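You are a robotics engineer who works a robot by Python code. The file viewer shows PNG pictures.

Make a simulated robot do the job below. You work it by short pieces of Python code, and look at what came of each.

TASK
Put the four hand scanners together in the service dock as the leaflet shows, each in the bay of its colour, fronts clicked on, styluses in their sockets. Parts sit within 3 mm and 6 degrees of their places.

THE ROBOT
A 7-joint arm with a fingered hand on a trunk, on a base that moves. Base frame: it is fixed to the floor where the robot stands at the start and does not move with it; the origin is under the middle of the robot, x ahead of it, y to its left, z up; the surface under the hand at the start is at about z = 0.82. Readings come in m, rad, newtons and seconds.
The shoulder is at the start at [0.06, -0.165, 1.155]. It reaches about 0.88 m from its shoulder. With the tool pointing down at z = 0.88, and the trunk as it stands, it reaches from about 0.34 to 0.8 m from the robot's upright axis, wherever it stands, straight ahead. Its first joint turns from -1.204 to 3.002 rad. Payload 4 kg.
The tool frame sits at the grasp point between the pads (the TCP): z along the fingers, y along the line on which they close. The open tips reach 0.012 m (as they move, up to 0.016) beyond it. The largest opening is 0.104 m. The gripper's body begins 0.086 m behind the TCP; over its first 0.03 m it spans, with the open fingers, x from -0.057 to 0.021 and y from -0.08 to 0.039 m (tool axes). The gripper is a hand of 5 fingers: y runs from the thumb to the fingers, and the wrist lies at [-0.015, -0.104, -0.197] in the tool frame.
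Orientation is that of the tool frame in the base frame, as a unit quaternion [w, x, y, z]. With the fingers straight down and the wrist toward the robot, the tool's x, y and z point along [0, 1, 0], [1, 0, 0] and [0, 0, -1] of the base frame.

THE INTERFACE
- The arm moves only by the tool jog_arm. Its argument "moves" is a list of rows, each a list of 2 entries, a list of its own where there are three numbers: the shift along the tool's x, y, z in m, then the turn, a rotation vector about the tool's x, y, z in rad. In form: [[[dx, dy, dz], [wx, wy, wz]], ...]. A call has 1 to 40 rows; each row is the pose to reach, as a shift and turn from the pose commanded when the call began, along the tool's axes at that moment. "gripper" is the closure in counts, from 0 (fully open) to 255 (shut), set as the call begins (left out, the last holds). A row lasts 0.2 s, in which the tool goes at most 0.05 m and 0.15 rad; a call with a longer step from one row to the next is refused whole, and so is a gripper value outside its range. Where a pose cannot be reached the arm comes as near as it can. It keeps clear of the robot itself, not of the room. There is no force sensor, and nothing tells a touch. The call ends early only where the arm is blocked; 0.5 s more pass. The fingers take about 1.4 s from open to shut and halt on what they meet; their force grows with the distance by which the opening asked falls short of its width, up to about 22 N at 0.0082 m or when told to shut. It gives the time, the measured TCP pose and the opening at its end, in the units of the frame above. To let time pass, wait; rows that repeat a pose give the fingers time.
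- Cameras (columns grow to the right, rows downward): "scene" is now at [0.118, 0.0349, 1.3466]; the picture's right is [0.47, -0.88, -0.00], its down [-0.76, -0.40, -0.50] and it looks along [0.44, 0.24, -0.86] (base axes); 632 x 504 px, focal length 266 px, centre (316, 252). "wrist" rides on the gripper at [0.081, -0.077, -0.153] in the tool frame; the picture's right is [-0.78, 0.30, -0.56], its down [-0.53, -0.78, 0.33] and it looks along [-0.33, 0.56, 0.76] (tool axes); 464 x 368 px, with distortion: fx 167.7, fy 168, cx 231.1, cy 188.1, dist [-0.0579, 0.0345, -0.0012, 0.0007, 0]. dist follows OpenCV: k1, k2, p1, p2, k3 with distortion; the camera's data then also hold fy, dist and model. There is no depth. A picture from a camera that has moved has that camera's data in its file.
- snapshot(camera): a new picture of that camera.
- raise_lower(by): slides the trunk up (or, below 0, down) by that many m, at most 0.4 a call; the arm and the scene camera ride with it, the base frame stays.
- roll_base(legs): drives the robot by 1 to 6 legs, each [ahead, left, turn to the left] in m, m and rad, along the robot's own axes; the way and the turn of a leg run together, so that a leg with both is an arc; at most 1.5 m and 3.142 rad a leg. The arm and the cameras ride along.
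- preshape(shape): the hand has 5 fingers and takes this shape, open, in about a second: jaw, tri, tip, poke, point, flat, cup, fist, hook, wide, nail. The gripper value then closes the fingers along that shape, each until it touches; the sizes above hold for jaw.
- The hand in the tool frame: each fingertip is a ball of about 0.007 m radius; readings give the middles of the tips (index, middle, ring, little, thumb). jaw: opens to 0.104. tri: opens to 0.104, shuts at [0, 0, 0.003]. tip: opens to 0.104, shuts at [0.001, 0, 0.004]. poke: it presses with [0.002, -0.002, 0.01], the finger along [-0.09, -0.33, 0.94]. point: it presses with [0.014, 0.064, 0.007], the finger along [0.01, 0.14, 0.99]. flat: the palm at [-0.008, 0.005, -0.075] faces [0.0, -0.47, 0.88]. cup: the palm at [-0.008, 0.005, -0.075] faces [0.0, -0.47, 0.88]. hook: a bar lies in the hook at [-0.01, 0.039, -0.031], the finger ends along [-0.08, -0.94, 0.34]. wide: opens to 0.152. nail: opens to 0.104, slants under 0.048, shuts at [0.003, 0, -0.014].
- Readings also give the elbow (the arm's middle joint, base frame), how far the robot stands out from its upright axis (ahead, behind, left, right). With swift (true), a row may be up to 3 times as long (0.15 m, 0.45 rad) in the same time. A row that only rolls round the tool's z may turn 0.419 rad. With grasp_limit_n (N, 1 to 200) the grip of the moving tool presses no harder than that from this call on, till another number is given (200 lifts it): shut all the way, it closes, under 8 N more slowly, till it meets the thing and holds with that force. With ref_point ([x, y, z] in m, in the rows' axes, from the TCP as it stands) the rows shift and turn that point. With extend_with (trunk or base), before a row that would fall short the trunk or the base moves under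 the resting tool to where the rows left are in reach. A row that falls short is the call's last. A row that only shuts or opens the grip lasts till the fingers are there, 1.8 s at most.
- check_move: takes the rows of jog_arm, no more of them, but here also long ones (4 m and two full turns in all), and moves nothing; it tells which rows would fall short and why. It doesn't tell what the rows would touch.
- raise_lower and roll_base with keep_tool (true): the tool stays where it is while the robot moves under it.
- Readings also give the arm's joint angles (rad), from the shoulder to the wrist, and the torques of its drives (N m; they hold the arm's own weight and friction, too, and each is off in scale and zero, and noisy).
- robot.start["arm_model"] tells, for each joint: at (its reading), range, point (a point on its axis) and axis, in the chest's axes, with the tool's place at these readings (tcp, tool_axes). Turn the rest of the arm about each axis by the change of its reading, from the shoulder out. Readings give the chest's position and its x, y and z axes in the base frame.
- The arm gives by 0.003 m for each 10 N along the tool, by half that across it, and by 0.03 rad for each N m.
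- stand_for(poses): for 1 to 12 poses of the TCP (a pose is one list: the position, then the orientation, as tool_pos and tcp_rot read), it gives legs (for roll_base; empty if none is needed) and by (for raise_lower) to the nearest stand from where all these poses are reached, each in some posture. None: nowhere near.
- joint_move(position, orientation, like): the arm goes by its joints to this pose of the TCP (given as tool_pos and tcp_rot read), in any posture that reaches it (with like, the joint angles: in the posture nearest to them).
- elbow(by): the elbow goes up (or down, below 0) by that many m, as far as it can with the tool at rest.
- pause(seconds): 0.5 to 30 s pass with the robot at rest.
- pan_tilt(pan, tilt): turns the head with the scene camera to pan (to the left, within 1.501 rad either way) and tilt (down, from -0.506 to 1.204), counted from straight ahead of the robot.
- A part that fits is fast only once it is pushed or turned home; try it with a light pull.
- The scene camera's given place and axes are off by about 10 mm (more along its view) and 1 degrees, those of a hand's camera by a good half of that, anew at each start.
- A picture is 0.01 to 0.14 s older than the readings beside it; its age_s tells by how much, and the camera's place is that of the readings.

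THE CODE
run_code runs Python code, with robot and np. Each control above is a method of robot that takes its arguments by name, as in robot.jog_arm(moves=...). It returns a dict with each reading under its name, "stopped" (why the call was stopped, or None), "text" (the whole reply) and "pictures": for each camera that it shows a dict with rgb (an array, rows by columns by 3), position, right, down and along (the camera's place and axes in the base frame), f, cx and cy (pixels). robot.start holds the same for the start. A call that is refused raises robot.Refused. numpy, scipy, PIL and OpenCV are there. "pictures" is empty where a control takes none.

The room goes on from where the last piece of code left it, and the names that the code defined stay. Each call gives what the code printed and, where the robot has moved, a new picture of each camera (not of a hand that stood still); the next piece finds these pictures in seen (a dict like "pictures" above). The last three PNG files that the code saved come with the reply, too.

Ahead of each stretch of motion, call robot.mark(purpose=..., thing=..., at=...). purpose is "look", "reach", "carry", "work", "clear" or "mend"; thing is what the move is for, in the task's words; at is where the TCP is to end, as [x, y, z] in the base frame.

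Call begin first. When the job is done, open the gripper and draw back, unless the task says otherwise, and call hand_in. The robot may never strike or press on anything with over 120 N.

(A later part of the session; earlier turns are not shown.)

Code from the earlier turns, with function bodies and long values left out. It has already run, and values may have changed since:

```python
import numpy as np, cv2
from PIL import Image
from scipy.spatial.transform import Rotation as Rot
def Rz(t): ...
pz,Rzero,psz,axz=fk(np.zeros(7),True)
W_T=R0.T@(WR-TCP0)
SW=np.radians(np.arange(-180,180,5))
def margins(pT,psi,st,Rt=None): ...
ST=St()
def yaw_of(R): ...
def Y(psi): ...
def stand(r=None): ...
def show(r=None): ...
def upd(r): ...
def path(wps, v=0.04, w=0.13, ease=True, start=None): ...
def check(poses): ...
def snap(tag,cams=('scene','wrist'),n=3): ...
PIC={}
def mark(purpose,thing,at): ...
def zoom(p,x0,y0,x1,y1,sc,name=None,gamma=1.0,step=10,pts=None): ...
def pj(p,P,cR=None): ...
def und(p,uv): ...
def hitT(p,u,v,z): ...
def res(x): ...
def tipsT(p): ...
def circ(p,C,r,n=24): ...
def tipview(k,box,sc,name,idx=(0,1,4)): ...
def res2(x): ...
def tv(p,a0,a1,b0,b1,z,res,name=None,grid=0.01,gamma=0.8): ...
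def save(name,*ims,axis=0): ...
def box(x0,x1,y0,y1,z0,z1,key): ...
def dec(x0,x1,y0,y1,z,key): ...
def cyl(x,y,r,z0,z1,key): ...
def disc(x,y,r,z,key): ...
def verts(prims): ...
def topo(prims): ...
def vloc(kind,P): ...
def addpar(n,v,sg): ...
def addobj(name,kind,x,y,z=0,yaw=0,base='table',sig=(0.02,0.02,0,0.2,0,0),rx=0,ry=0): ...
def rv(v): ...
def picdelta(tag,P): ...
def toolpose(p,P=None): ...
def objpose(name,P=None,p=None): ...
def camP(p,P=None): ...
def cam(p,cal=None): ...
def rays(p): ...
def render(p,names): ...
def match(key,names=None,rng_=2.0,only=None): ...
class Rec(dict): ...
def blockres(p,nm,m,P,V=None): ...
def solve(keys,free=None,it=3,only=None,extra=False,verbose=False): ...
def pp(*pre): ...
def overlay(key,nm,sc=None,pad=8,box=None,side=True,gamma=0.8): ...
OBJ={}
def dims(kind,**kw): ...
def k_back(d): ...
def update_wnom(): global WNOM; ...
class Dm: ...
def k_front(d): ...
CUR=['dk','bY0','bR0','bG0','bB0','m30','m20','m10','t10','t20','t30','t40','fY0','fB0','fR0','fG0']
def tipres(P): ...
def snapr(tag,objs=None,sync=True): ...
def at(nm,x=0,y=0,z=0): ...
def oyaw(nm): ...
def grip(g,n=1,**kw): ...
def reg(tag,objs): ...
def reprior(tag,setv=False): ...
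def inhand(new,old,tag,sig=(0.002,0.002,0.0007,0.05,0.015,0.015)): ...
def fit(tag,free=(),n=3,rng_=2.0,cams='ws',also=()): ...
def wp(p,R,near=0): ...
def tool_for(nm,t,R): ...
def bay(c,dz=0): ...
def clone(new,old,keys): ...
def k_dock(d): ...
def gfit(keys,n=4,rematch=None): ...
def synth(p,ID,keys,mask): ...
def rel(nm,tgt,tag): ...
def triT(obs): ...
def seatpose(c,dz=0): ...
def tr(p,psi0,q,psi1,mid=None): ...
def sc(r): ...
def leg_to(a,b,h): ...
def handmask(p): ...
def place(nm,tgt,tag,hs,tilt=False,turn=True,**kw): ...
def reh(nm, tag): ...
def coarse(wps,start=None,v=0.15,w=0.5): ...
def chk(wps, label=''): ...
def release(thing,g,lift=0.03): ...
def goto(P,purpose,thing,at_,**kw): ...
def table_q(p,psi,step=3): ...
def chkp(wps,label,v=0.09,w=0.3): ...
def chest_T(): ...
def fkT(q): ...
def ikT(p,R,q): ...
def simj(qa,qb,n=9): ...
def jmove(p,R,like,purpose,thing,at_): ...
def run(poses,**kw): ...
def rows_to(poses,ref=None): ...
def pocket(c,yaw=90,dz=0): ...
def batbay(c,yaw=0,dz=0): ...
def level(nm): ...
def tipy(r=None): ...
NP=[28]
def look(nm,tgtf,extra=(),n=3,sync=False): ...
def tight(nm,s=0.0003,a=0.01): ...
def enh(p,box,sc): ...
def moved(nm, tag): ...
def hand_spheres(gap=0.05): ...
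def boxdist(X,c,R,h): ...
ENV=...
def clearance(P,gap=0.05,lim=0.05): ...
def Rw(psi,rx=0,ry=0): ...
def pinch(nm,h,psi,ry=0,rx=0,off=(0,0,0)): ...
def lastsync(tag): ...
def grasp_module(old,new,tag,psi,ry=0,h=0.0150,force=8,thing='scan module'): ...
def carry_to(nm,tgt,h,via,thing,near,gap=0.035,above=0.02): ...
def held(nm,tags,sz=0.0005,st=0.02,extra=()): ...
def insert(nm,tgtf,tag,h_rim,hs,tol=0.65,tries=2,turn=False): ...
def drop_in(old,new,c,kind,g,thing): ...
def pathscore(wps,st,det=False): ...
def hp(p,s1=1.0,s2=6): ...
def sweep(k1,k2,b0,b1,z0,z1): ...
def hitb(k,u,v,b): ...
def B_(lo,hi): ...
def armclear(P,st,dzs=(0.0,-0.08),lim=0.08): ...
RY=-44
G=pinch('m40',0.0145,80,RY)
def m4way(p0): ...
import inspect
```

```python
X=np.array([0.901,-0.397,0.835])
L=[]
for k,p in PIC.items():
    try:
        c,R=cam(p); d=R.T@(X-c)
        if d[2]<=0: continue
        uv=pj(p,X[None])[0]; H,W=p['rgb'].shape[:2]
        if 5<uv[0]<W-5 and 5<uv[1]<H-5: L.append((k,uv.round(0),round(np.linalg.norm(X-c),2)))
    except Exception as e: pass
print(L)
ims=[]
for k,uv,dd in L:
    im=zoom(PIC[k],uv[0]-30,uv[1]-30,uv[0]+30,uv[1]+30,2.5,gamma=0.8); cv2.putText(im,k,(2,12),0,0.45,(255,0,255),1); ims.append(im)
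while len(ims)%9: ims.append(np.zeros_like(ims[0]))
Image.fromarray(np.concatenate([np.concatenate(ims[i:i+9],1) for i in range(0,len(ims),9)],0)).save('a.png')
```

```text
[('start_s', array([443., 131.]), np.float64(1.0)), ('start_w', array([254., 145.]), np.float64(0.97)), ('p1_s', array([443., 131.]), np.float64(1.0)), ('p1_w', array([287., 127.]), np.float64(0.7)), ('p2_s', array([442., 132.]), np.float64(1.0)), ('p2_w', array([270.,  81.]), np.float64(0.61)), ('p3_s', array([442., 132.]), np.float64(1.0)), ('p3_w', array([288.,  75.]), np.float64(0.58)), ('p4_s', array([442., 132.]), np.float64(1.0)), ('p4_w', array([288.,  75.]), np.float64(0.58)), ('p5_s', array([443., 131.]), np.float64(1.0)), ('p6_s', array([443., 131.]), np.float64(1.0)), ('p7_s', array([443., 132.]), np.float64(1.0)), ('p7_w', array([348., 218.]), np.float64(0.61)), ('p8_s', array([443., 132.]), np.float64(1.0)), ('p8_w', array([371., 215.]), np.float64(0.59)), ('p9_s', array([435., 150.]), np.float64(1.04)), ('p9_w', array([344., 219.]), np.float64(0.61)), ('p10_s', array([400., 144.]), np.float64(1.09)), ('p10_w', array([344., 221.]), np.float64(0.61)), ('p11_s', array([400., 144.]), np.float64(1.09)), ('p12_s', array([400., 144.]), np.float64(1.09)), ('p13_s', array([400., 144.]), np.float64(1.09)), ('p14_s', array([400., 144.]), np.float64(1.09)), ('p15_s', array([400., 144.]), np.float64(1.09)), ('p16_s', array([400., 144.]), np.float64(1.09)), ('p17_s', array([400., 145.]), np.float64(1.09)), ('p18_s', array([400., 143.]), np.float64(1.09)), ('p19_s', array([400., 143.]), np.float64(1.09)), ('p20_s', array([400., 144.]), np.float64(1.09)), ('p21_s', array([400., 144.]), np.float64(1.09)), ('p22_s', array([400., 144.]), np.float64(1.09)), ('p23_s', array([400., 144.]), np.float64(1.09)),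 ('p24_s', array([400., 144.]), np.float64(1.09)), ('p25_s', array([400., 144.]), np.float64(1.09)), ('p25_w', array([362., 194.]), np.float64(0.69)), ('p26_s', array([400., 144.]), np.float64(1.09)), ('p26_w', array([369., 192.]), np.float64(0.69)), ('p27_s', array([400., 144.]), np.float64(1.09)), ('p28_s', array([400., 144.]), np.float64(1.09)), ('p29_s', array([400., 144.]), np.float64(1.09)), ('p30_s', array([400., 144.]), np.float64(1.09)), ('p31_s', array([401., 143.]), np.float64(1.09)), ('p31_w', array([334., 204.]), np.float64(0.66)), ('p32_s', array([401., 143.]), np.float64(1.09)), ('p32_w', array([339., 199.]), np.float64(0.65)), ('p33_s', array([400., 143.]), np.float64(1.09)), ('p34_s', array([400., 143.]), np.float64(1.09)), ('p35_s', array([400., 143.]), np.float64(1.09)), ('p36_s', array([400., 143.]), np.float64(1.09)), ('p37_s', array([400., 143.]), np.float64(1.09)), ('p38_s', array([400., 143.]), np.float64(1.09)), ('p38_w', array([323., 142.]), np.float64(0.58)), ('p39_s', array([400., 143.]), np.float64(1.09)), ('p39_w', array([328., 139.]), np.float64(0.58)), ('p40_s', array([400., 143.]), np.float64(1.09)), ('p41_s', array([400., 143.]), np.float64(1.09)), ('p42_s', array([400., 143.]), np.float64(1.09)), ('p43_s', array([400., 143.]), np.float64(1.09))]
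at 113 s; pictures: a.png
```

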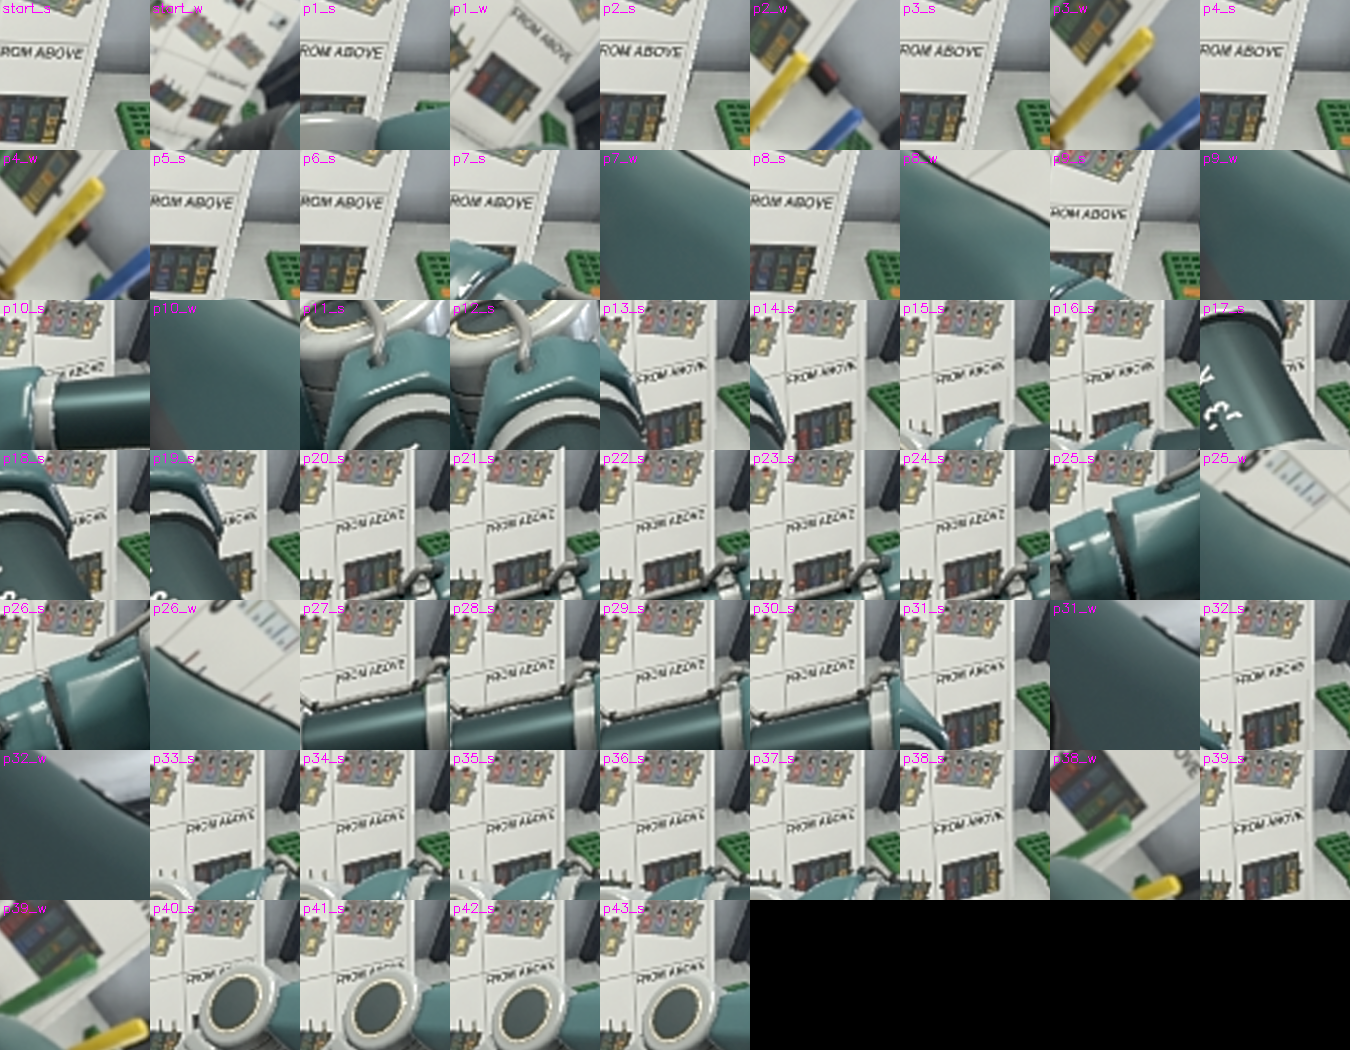

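```python
from scipy.optimize import minimize
G4=pinch('m40',0.0145,80,-44); print(G4)
stB=(0.19,0.03,24.25,1.22)
S_=hand_spheres(0.053)
def clr(P,envs=None,S=S_):
    Ps=np.array([p for p,R in P]); Rs=np.array([R for p,R in P]); X=(Ps[:,None]+np.einsum('nij,kj->nki',Rs,S[:,:3])).reshape(-1,3)
    return {n:(boxdist(X,*ENV[n]).reshape(len(P),-1)-S[:,3]).min(1) for n in (envs or ENV)}
need={'leaflet':0.028,'support':0.028,'styli':0.03,'shelfUp':0.04,'gusset':0.04,'postR':0.03,'shelfLo':0.04,'backwall':0.012,'fG':0.016}
st0=(np.array([0.665,-0.225,0.975]),Rw(85,0,-15))
endw=(G4[0]-0.006,G4[1]-0.002,G4[2]+0.02,80,0,-44)
def mk(x): return [tuple(x[0:3])+tuple(x[3:6]*300),tuple(x[6:9])+tuple(x[9:12]*300),tuple(x[12:15])+tuple(x[15:18]*300),endw]
def cost(x):
    w=mk(x); P=path(w,v=0.015,w=0.06,ease=False,start=st0); c=clr(P,need)
    pen=sum((np.maximum(0,need[n]-c[n]).max())**2+0.2*(np.maximum(0,need[n]-c[n])**2).mean() for n in need)
    Xw=np.array([[*st0[0],85,0,-15]]+w); D=np.diff(Xw,axis=0)
    return pen*3000+np.linalg.norm(D[:,:3],axis=1).sum()+np.radians(np.linalg.norm(D[:,3:],axis=1)).sum()*0.25
x0=np.array([0.72,-0.37,0.965,75/300,0,-35/300, 0.79,-0.435,0.925,75/300,0,-44/300, 0.87,-0.425,0.89,78/300,0,-44/300])
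import time; t0=time.time(); rs=np.random.default_rng(0); best=(cost(x0),x0); sg=0.006
for it in range(6000):
    x=best[1]+rs.normal(size=18)*sg*(rs.random(18)<0.35); c=cost(x)
    if c<best[0]: best=(c,x)
    if it%1500==1499: sg*=0.6
    if time.time()-t0>40: break
print(it,best[0]); m4way=mk(best[1]); print(np.round(m4way,3))
P=path(m4way,v=0.02,start=st0); clearance(P,0.053); armclear(P,stB); print(pathscore([(*st0[0],85,0,-15)]+m4way,stB))
```

```text
[ 0.8988 -0.3966  0.8397]
5999 1.0975181656314479
[[  0.687  -0.295   0.957  80.992  -1.144 -40.72 ]
 [  0.795  -0.443   0.904  80.878  -1.146 -41.008]
 [  0.863  -0.428   0.873  80.845  -1.067 -41.146]
 [  0.893  -0.399   0.86   80.      0.    -44.   ]]
clearance {'styli': (0.037, 17, [0.08, -0.08, -0.16]), 'leaflet': (0.014, 21, [-0.02, -0.01, -0.1]), 'shelfUp': (0.041, 12, [-0.01, -0.1, -0.2]), 'fG': (0.026, 18, [0.0, -0.03, 0.0]), 'gusset': (0.043, 18, [-0.01, -0.1, -0.2]), 'backwall': (0.017, 21, [-0.01, 0.03, 0.0]), 'postR': (0.048, 18, [0.0, -0.03, 0.0])}
  arm {'shelfUp': (0.03, 13, 10, [0.38, -0.43, 1.22]), 'gusset': (0.046, 18, 13, [0.46, -0.39, 1.14]), 'styli': (0.079, 21, 12, [0.47, -0.39, 1.14])} margin 0.35
(np.float64(0.37), np.float64(0.28))
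at 113 s; pictures: none, as the robot has not moved
```

```python
print({k:v for k,v in ST.r.items() if k not in('pictures','text')})
print(robot.start['text'][:2500])
zoom(PIC['start_s'],0,0,632,504,2,'a.png',gamma=0.7)
zoom(PIC['p10_s'],0,0,632,504,2,'b.png',gamma=0.7)
```

```text
{'stopped': None, 'clock': 113.0, 'tool_pos': [0.5219, 0.1902, 0.861], 'tcp_rot': [-0.003, -0.203, 0.979, 0.0], 'finger_gap': 0.0432, 'shape': 'tip', 'fingertips': [[0.0005, 0.0276, 0.0044], [-0.0079, -0.0043, -0.0486], [-0.0248, -0.0081, -0.0567], [-0.0361, -0.0088, -0.0637], [-0.0002, -0.0293, 0.0034]], 'joint angles': [1.616, 1.756, -2.094, 1.707, 2.232, -0.951, -1.545], 'joint torques': [4.11, -1.0, 6.72, 0.31, 0.58, 0.02, 0.02], 'elbow': [0.3668, -0.0945, 1.2085], "joints allow a turn about the tool's z of": [0.698, -2.269], 'trunk travel left (down, up)': [-0.716, 0.194], 'robot x, y, heading': [-0.0252, 0.2236, 0.863], 'stands out': [0.397, 0.24, 0.24, 0.597], 'chest position': [-0.0168, 0.2197, 1.2195], 'chest axes': [[0.6525, 0.7578, -0.0007], [-0.7578, 0.6525, 0.0043], [0.0037, -0.0023, 1.0]], 'head pan, tilt': [-0.77, 0.998]}
clock: 0.0
tool_pos: [0.306, 0.2309, 1.239]
tcp_rot: [-0.001, 0.708, 0.707, -0.001]
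finger_gap: 0.1037
shape: jaw
fingertips: [[0.0052, 0.0577, 0.0032], [-0.0108, 0.0584, 0.0044], [-0.0276, 0.0583, 0.0007], [-0.0424, 0.0571, -0.0186], [0.0, -0.0586, 0.0017]]
joint angles: [2.471, -0.143, -1.374, 1.576, -1.314, 1.724, -1.379]
joint torques: [9.71, 7.79, 4.54, -5.46, -0.82, 0.16, 0.01]
elbow: [0.2661, -0.0961, 1.4207]
trunk travel left (down, up): [-0.65, 0.26]
robot x, y, heading: [-0.0019, 0.0, 0.001]
stands out: [0.381, 0.24, 0.259, 0.24]
chest position: [0.0018, -0.0001, 1.1558]
chest axes: [[1.0, 0.0, -0.0016], [0.0, 1.0, 0.0], [0.0016, 0.0, 1.0]]
head pan, tilt: [0.487, 1.044]
at 113 s; pictures: a.png, b.png
```

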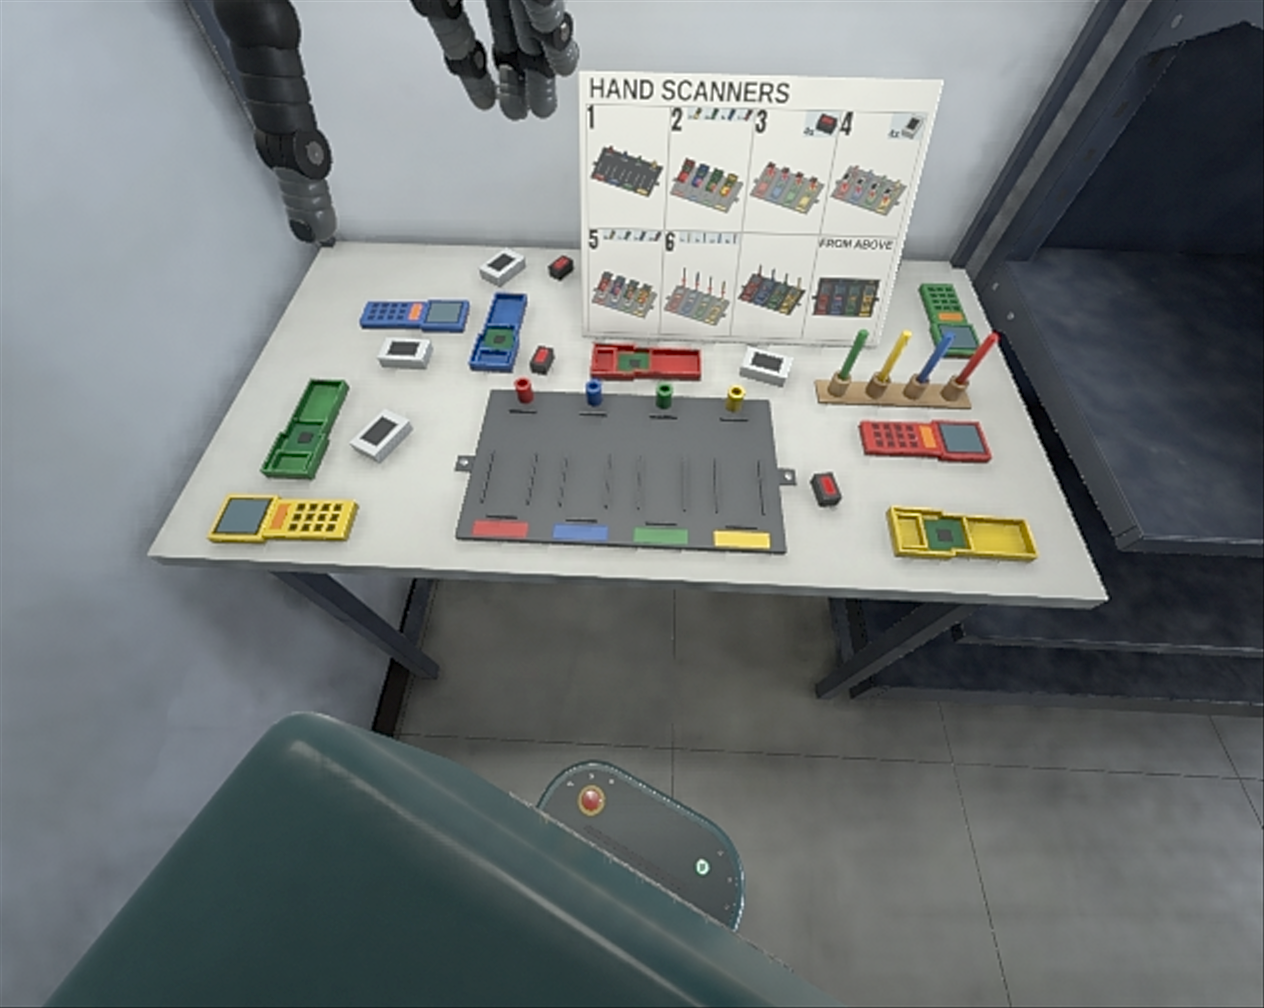

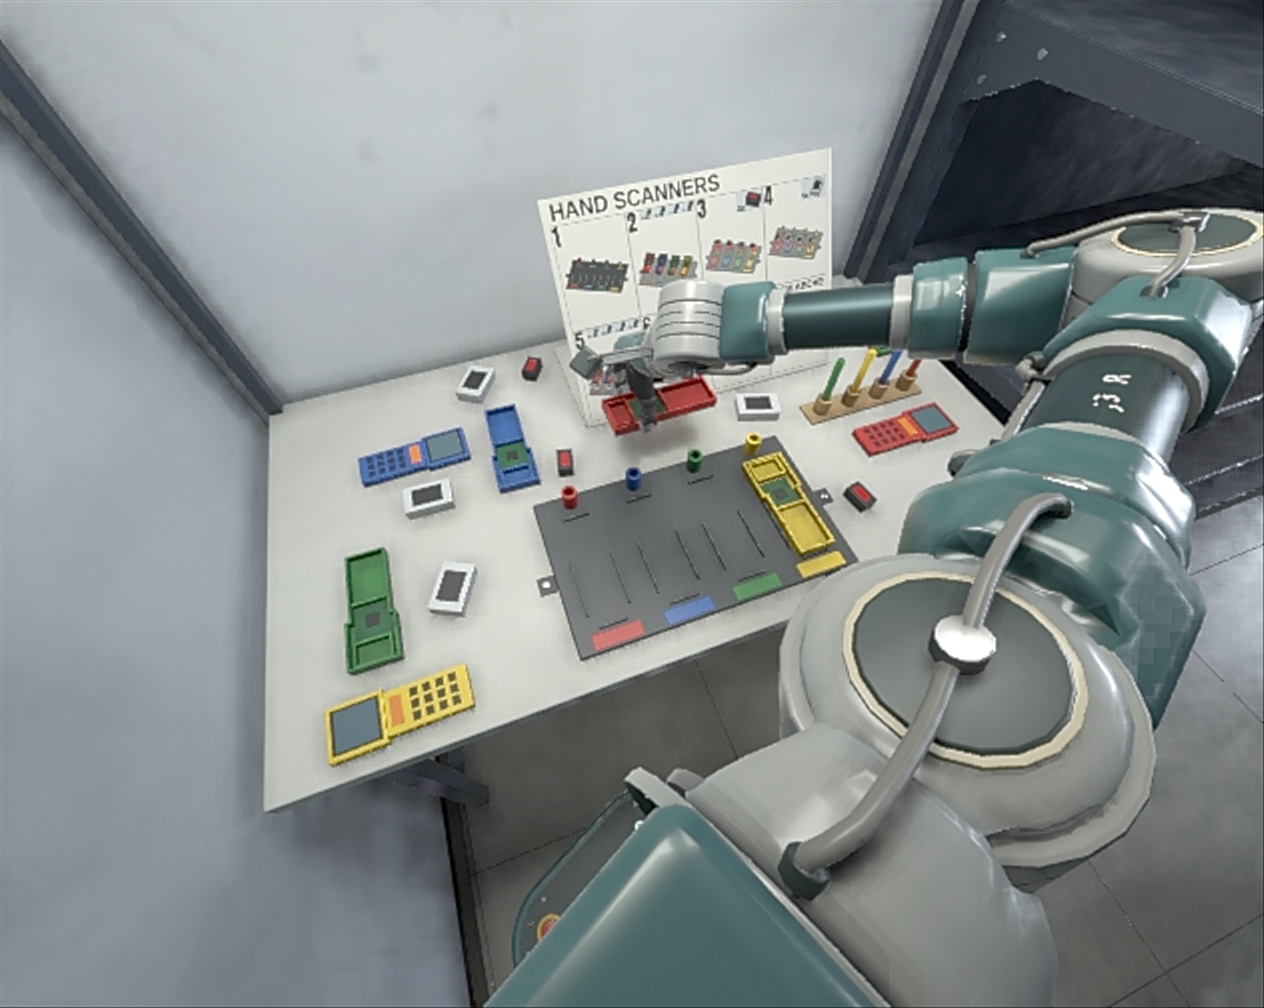

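```python
P=path([(0.5533,-0.0484,0.895,88.4,0,0),(0.555,-0.052,0.975,85,0,-15)],v=0.04)
clearance(P,0.045); armclear(P[-1:],stand())
goto(P,'clear','scan module (green scanner)',P[-1][0])
mark('reach','fourth scan module',G4)
lg=leg_to(*stB[:3]); print(lg)
r=upd(robot.roll_base(legs=[lg])); show(); print(r['text'][:200])
addobj('m40','mod',0.901,-0.397,0,80) if 'm40' not in OBJ else None
tag='p%d'%NP[0]; NP[0]+=1; snapr(tag)
```

```text
clearance {}
  arm {} margin 0.4
t 114.6 tcp [ 0.553  -0.0514  0.9725] yaw 84.99 zaxis [ 0.2594 -0.0204] gap 0.044 stopped None
   q [ 1.7   2.04 -1.8   2.    2.   -1.01 -1.34] elbow [ 0.205 -0.254  1.2  ] stand [ 0.077  0.206 24.253  1.22 ]
[0.0305758424817545, -0.2069490041958179, -5.8281768674811167e-05]
t 116.5 tcp [ 0.6653 -0.2227  0.974 ] yaw 85.11 zaxis [ 0.2599 -0.0182] gap 0.044 stopped None
   q [ 1.7   2.04 -1.8   2.01  2.   -1.01 -1.34] elbow [ 0.315 -0.426  1.198] stand [ 0.189  0.033 24.318  1.22 ]
clock: 116.5
tool_pos: [0.6971, 0.0796, 0.974]
tcp_rot: [0.129, -0.173, 0.976, 0.025]
finger_gap: 0.044
shape: tip
fingertips: [[0.0002, 0.0297, 0.004], [-0.0078, -0.0034, -0.0486], [-0.0246, -0.0068,
p44 tool [ 0.6653 -0.2228  0.9735] yaw 85.10 z [ 0.2585 -0.0207]  minus cmd [ 110.3 -170.8   -1.5] rot [ 0.08 -0.04  0.1 ]
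at 117 s; pictures: scene, wrist
```

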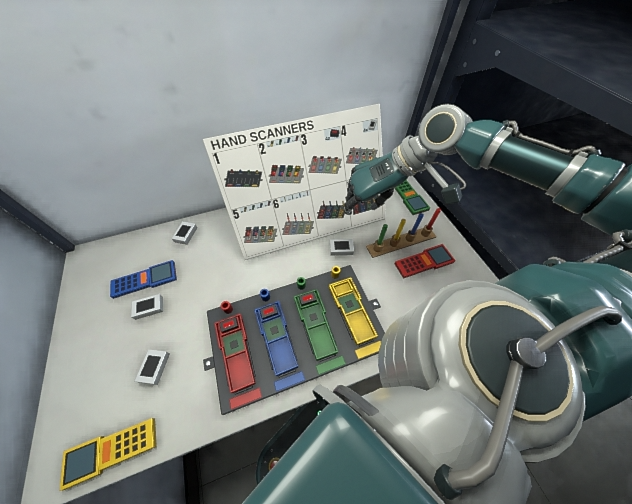

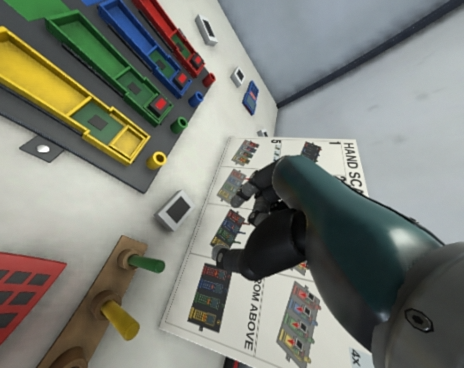

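```python
fit('p44',[],n=3)
def drawenv(k,names,sc=2.4,gamma=0.7):
    p=PIC[k]; H,W=p['rgb'].shape[:2]; im=zoom(p,0,0,W,H,sc,gamma=gamma); cc,RR=cam(p)
    for n in names:
        c,Rb,h=ENV[n]; C=[c+Rb@(np.array([sx,sy,sz])*h) for sx in(-1,1) for sy in(-1,1) for sz in(-1,1)]
        for i in range(8):
            for j in range(i):
                if bin(i^j).count('1')==1:
                    X=C[i]+(C[j]-C[i])*np.linspace(0,1,60)[:,None]; d=(X-cc)@RR; ok=(d[:,2]>0.05)&(np.linalg.norm(d[:,:2],axis=1)<1.9*d[:,2])
                    for u,v in pj(p,X[ok]) if ok.any() else []: cv2.circle(im,(int(u*sc),int(v*sc)),1,(255,0,255),-1)
    return im
save('a.png',drawenv('p44_w',['leaflet','styli']))
save('b.png',drawenv('p44_s',['leaflet','styli','shelfUp','gusset','postR','shelfLo'],2,0.55))
print(hitT(PIC['p44_w'],159,329,0.823))
```

```text
[('w', 'dk', 1376, 1410, 0.18), ('s', 'dk', 1043, 1107, 0.13)]
p44_w: d0=-1.00(0.11) d1=1.77(0.05) d2=-0.13(0.08) d3=-0.13(0.01) d4=-0.11(0.02) d5=-0.08(0.01)
p44_s: d0=0.03(0.18) d1=0.49(0.15) d2=0.15(0.11) d3=0.04(0.01) d4=0.05(0.02) d5=0.03(0.01)
[ 0.7257 -0.3531  0.823 ]
at 117 s; pictures: a.png, b.png
```

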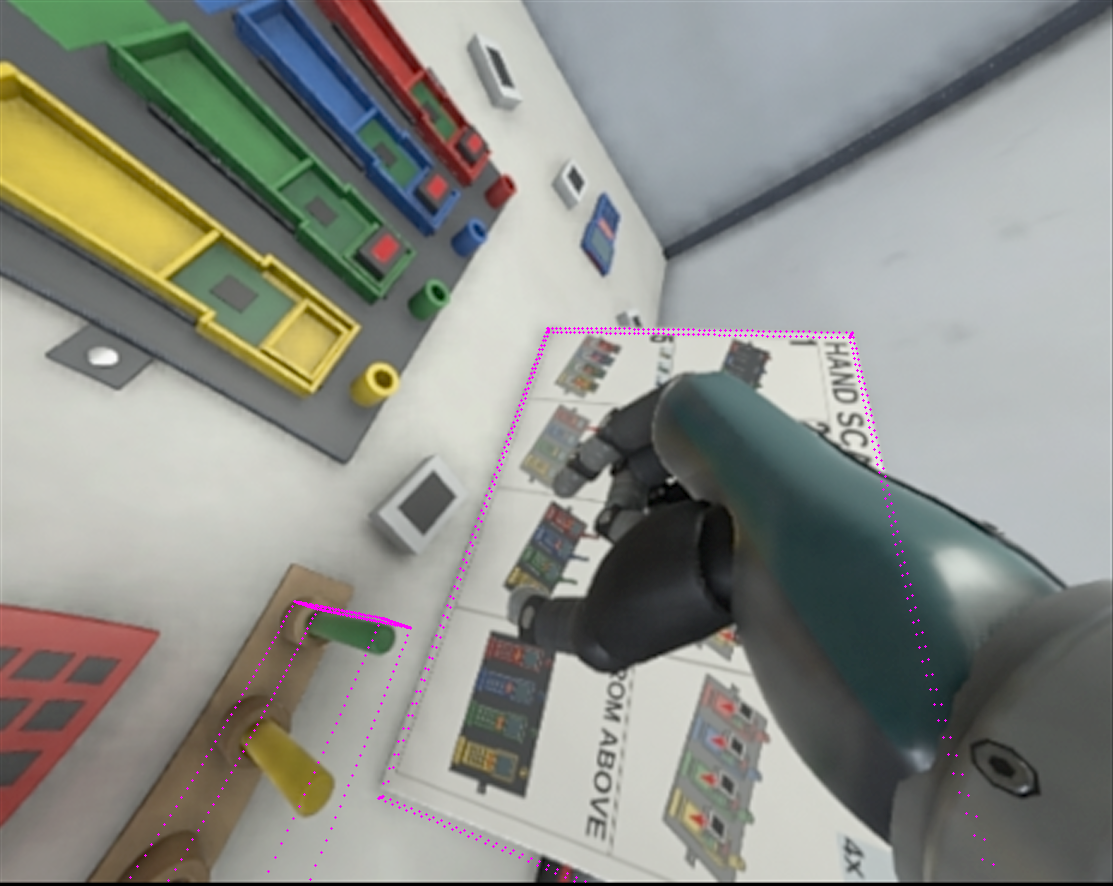

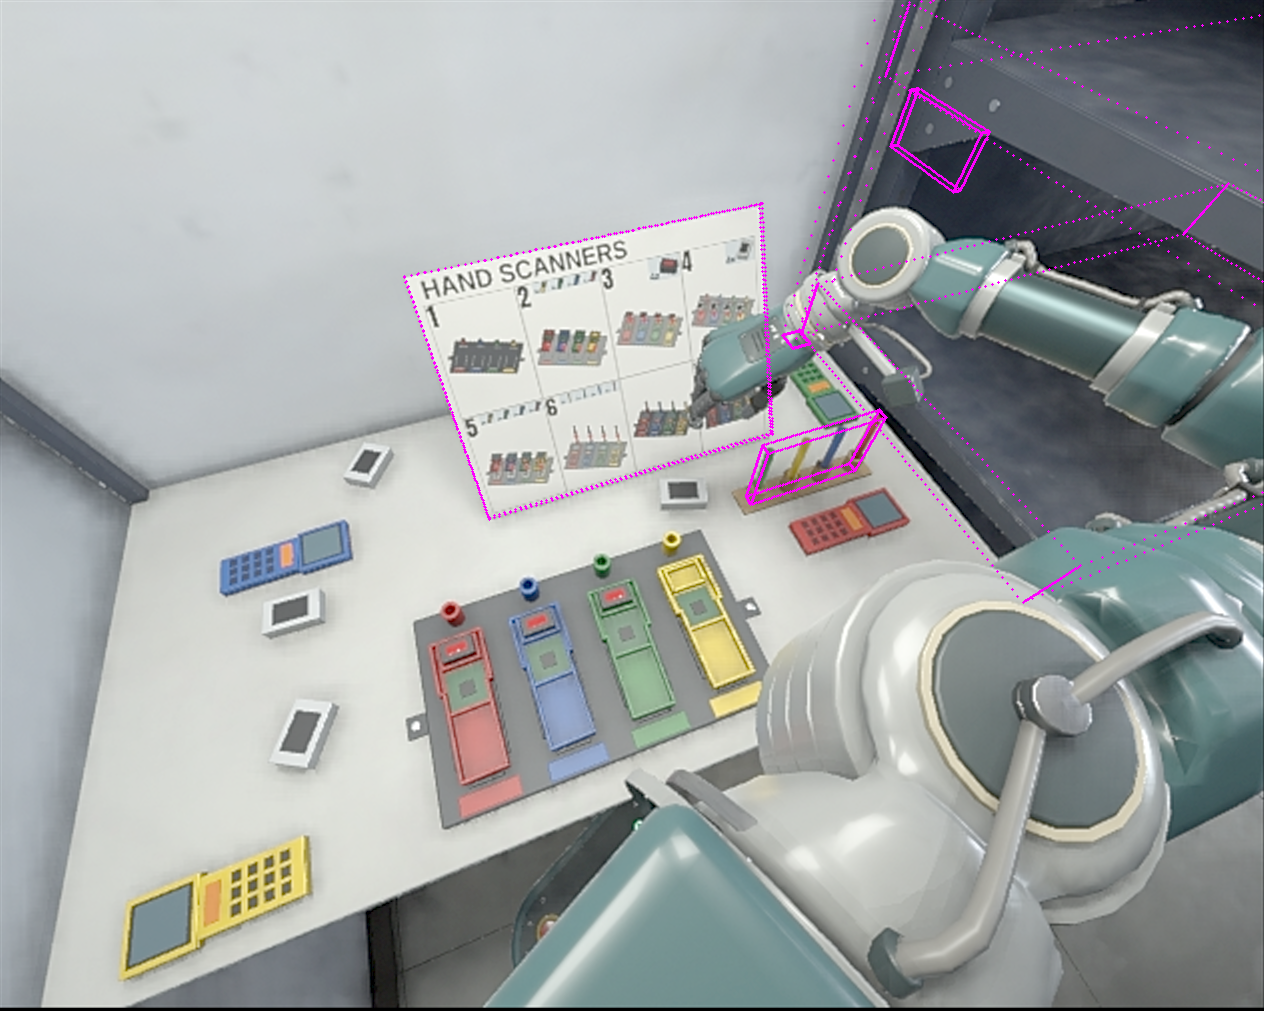

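```python
w=[m4way[0],m4way[1],(0.822,-0.441,0.892,80.5,0,-42)]
P=path(w,v=0.04); clearance(P,0.053); armclear(P,stand())
goto(P,'reach','fourth scan module',G4,gripper=122)
CUR.append('m40')
tag=look('m40',None)
overlay(tag+'_w','m40')
```

```text
clearance {'styli': (0.036, 2, [0.0, -0.03, 0.0]), 'leaflet': (0.023, 9, [0.01, 0.05, -0.03]), 'shelfUp': (0.04, 7, [-0.01, -0.1, -0.2]), 'fG': (0.046, 10, [0.0, -0.03, 0.0])}
  arm {'shelfUp': (0.032, 8, 10, [0.39, -0.43, 1.22]), 'gusset': (0.061, 10, 13, [0.4, -0.41, 1.14])} margin 0.35
t 119.9 tcp [ 0.821  -0.4421  0.8933] yaw 80.33 zaxis [ 0.6636 -0.1151] gap 0.052 stopped None
   q [ 2.51  1.94 -2.52  1.02  2.27 -0.99 -2.37] elbow [ 0.391 -0.402  1.12 ] stand [ 0.189  0.034 24.31   1.221]
p45 tool [ 0.8211 -0.4421  0.893 ] yaw 80.23 z [ 0.6612 -0.1172]  minus cmd [-0.9 -1.1  1. ] rot [-0.28 -0.13 -0.27]
[('w', 'm40', 60, 60, 0.15), ('s', 'dk', 1065, 1112, 0.11), ('s', 'm40', 16, 27, 0.59)]
p45_w: d0=0.23(0.07) d1=0.40(0.09) d2=0.18(0.13) d3=-0.01(0.03) d4=-0.08(0.03) d5=0.01(0.03)
p45_s: d0=0.34(0.17) d1=-0.16(0.15) d2=0.17(0.11) d3=0.03(0.01) d4=0.03(0.02) d5=0.03(0.01)
m40: x=900.16(0.40) y=-396.35(0.29) yaw=79.09(1.87)
at 120 s; pictures: scene, wrist
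```

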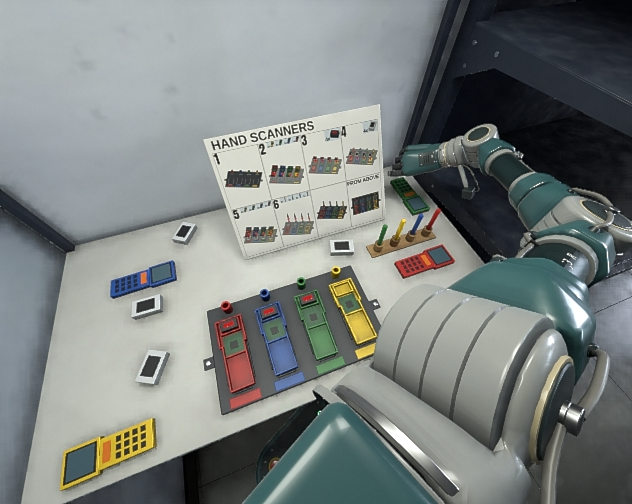

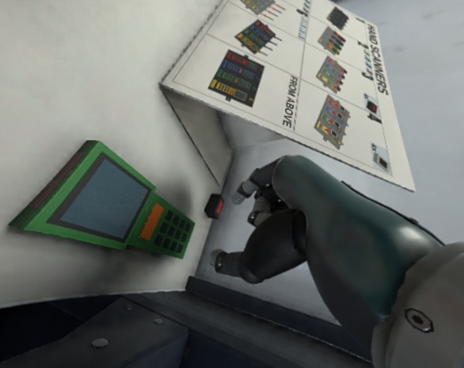

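```python
ENV['bw2']=(np.array([0.935,-0.35,0.823]),np.eye(3),np.array([0.003,0.15,0.0]))
o=overlay(tag+'_w','m40',gamma=0.55)
save('a.png',o)
save('b.png',drawenv(tag+'_w',['leaflet','support','bw2'],2.6,0.55)); del ENV['bw2']
```

```text
at 120 s; pictures: a.png, b.png
```

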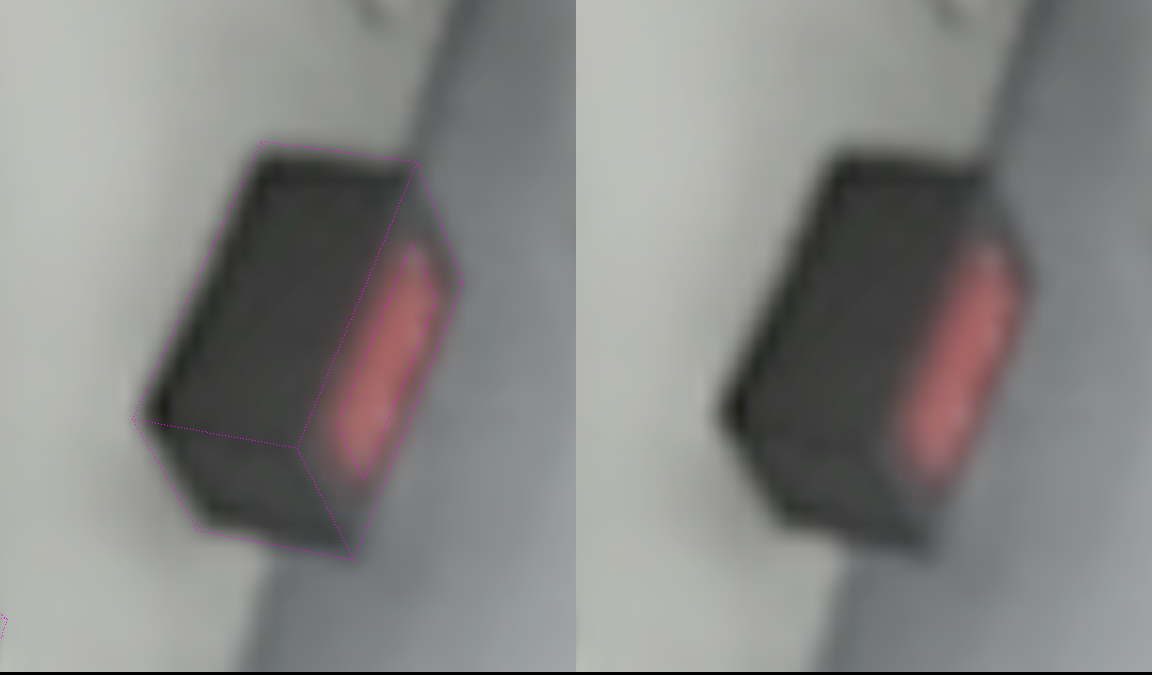

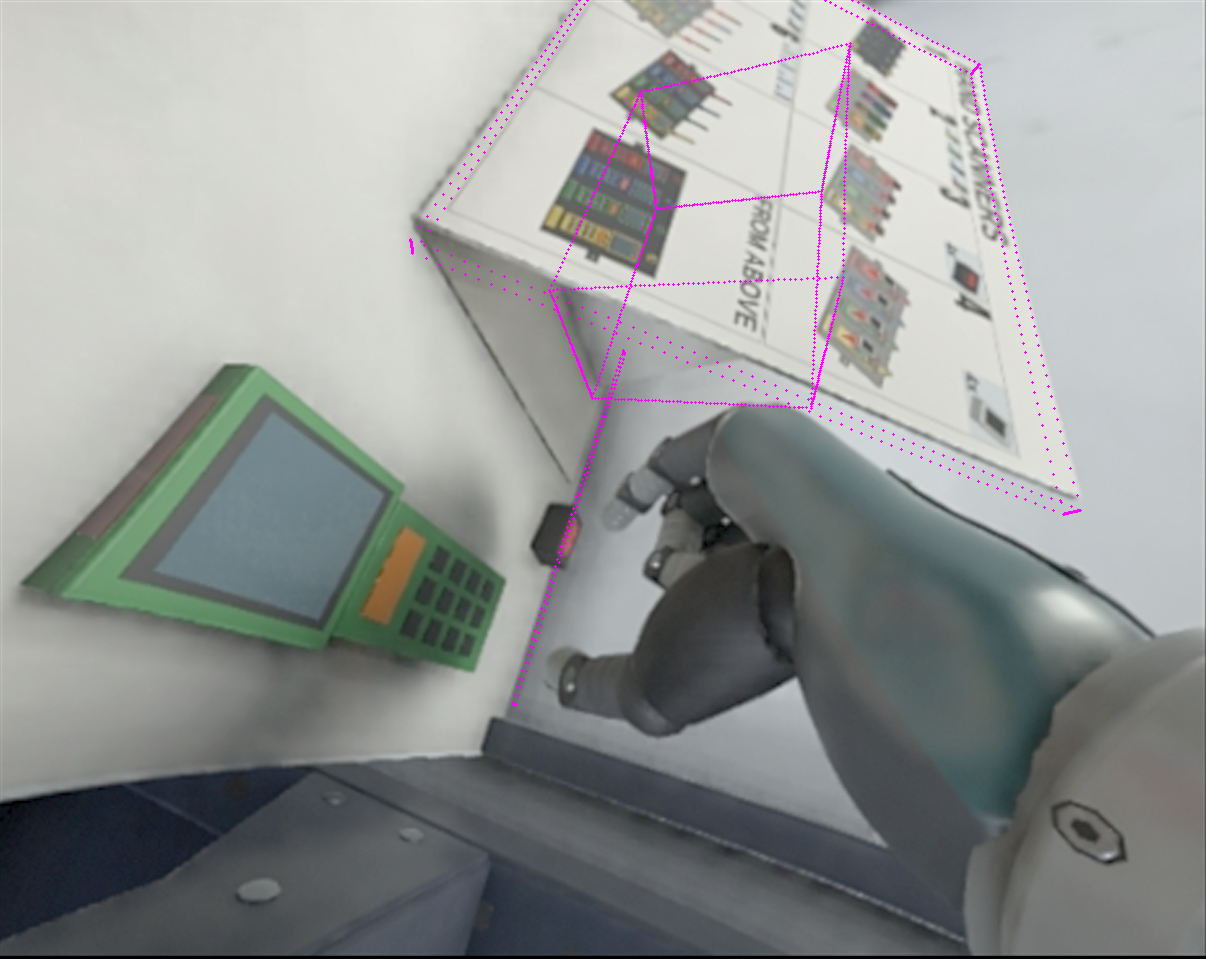

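```python
G4=pinch('m40',0.0145,79.5,-44)
w=[(0.866,-0.424,0.870,80,0,-43.5),(G4[0]-0.009,G4[1]-0.004,G4[2]+0.015,79.5,0,-44)]
P=path(w,v=0.025); clearance(P,0.053)
goto(P,'reach','fourth scan module',G4)
tag=look('m40',None)
save('a.png',overlay(tag+'_w','m40',gamma=0.55))
print(pinch('m40',0.0145,79.5,-44),tipy())
```

```text
clearance {'leaflet': (0.014, 4, [-0.02, 0.0, -0.09]), 'styli': (0.03, 1, [0.08, -0.08, -0.16]), 'fG': (0.022, 3, [0.0, -0.03, 0.0]), 'backwall': (0.021, 5, [-0.01, 0.03, 0.0])}
would fall short: row 3, 4, 5, 6 (row 3: joint 1, 3 at its end (1 is at the shoulder); short by 0.019 m and 0.0 rad; another posture of the arm reaches the last pose; with extend_with the robot looks for a place from which the rows are in reach)
fingertips at the last pose, as now bent (base frame): [[0.969, 0.047, 0.853], [0.949, 0.004, 0.896], [0.956, 0.002, 0.913], [0.96, 0.001, 0.925], [0.985, -0.02, 0.853]]
Traceback (most recent call last):
  File "code91", line 4, in <module>
    goto(P,'reach','fourth scan module',G4)
    ~~~~^^^^^^^^^^^^^^^^^^^^^^^^^^^^^^^^^^^
  File "code40", line 9, in goto
    if 'every row is in reach' not in r['text']: print(r['text']); raise RuntimeError('out of reach')
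                                                                   ^^^^^^^^^^^^^^^^^^^^^^^^^^^^^^^^^^
RuntimeError: out of reach
at 120 s; pictures: scene, wrist
```

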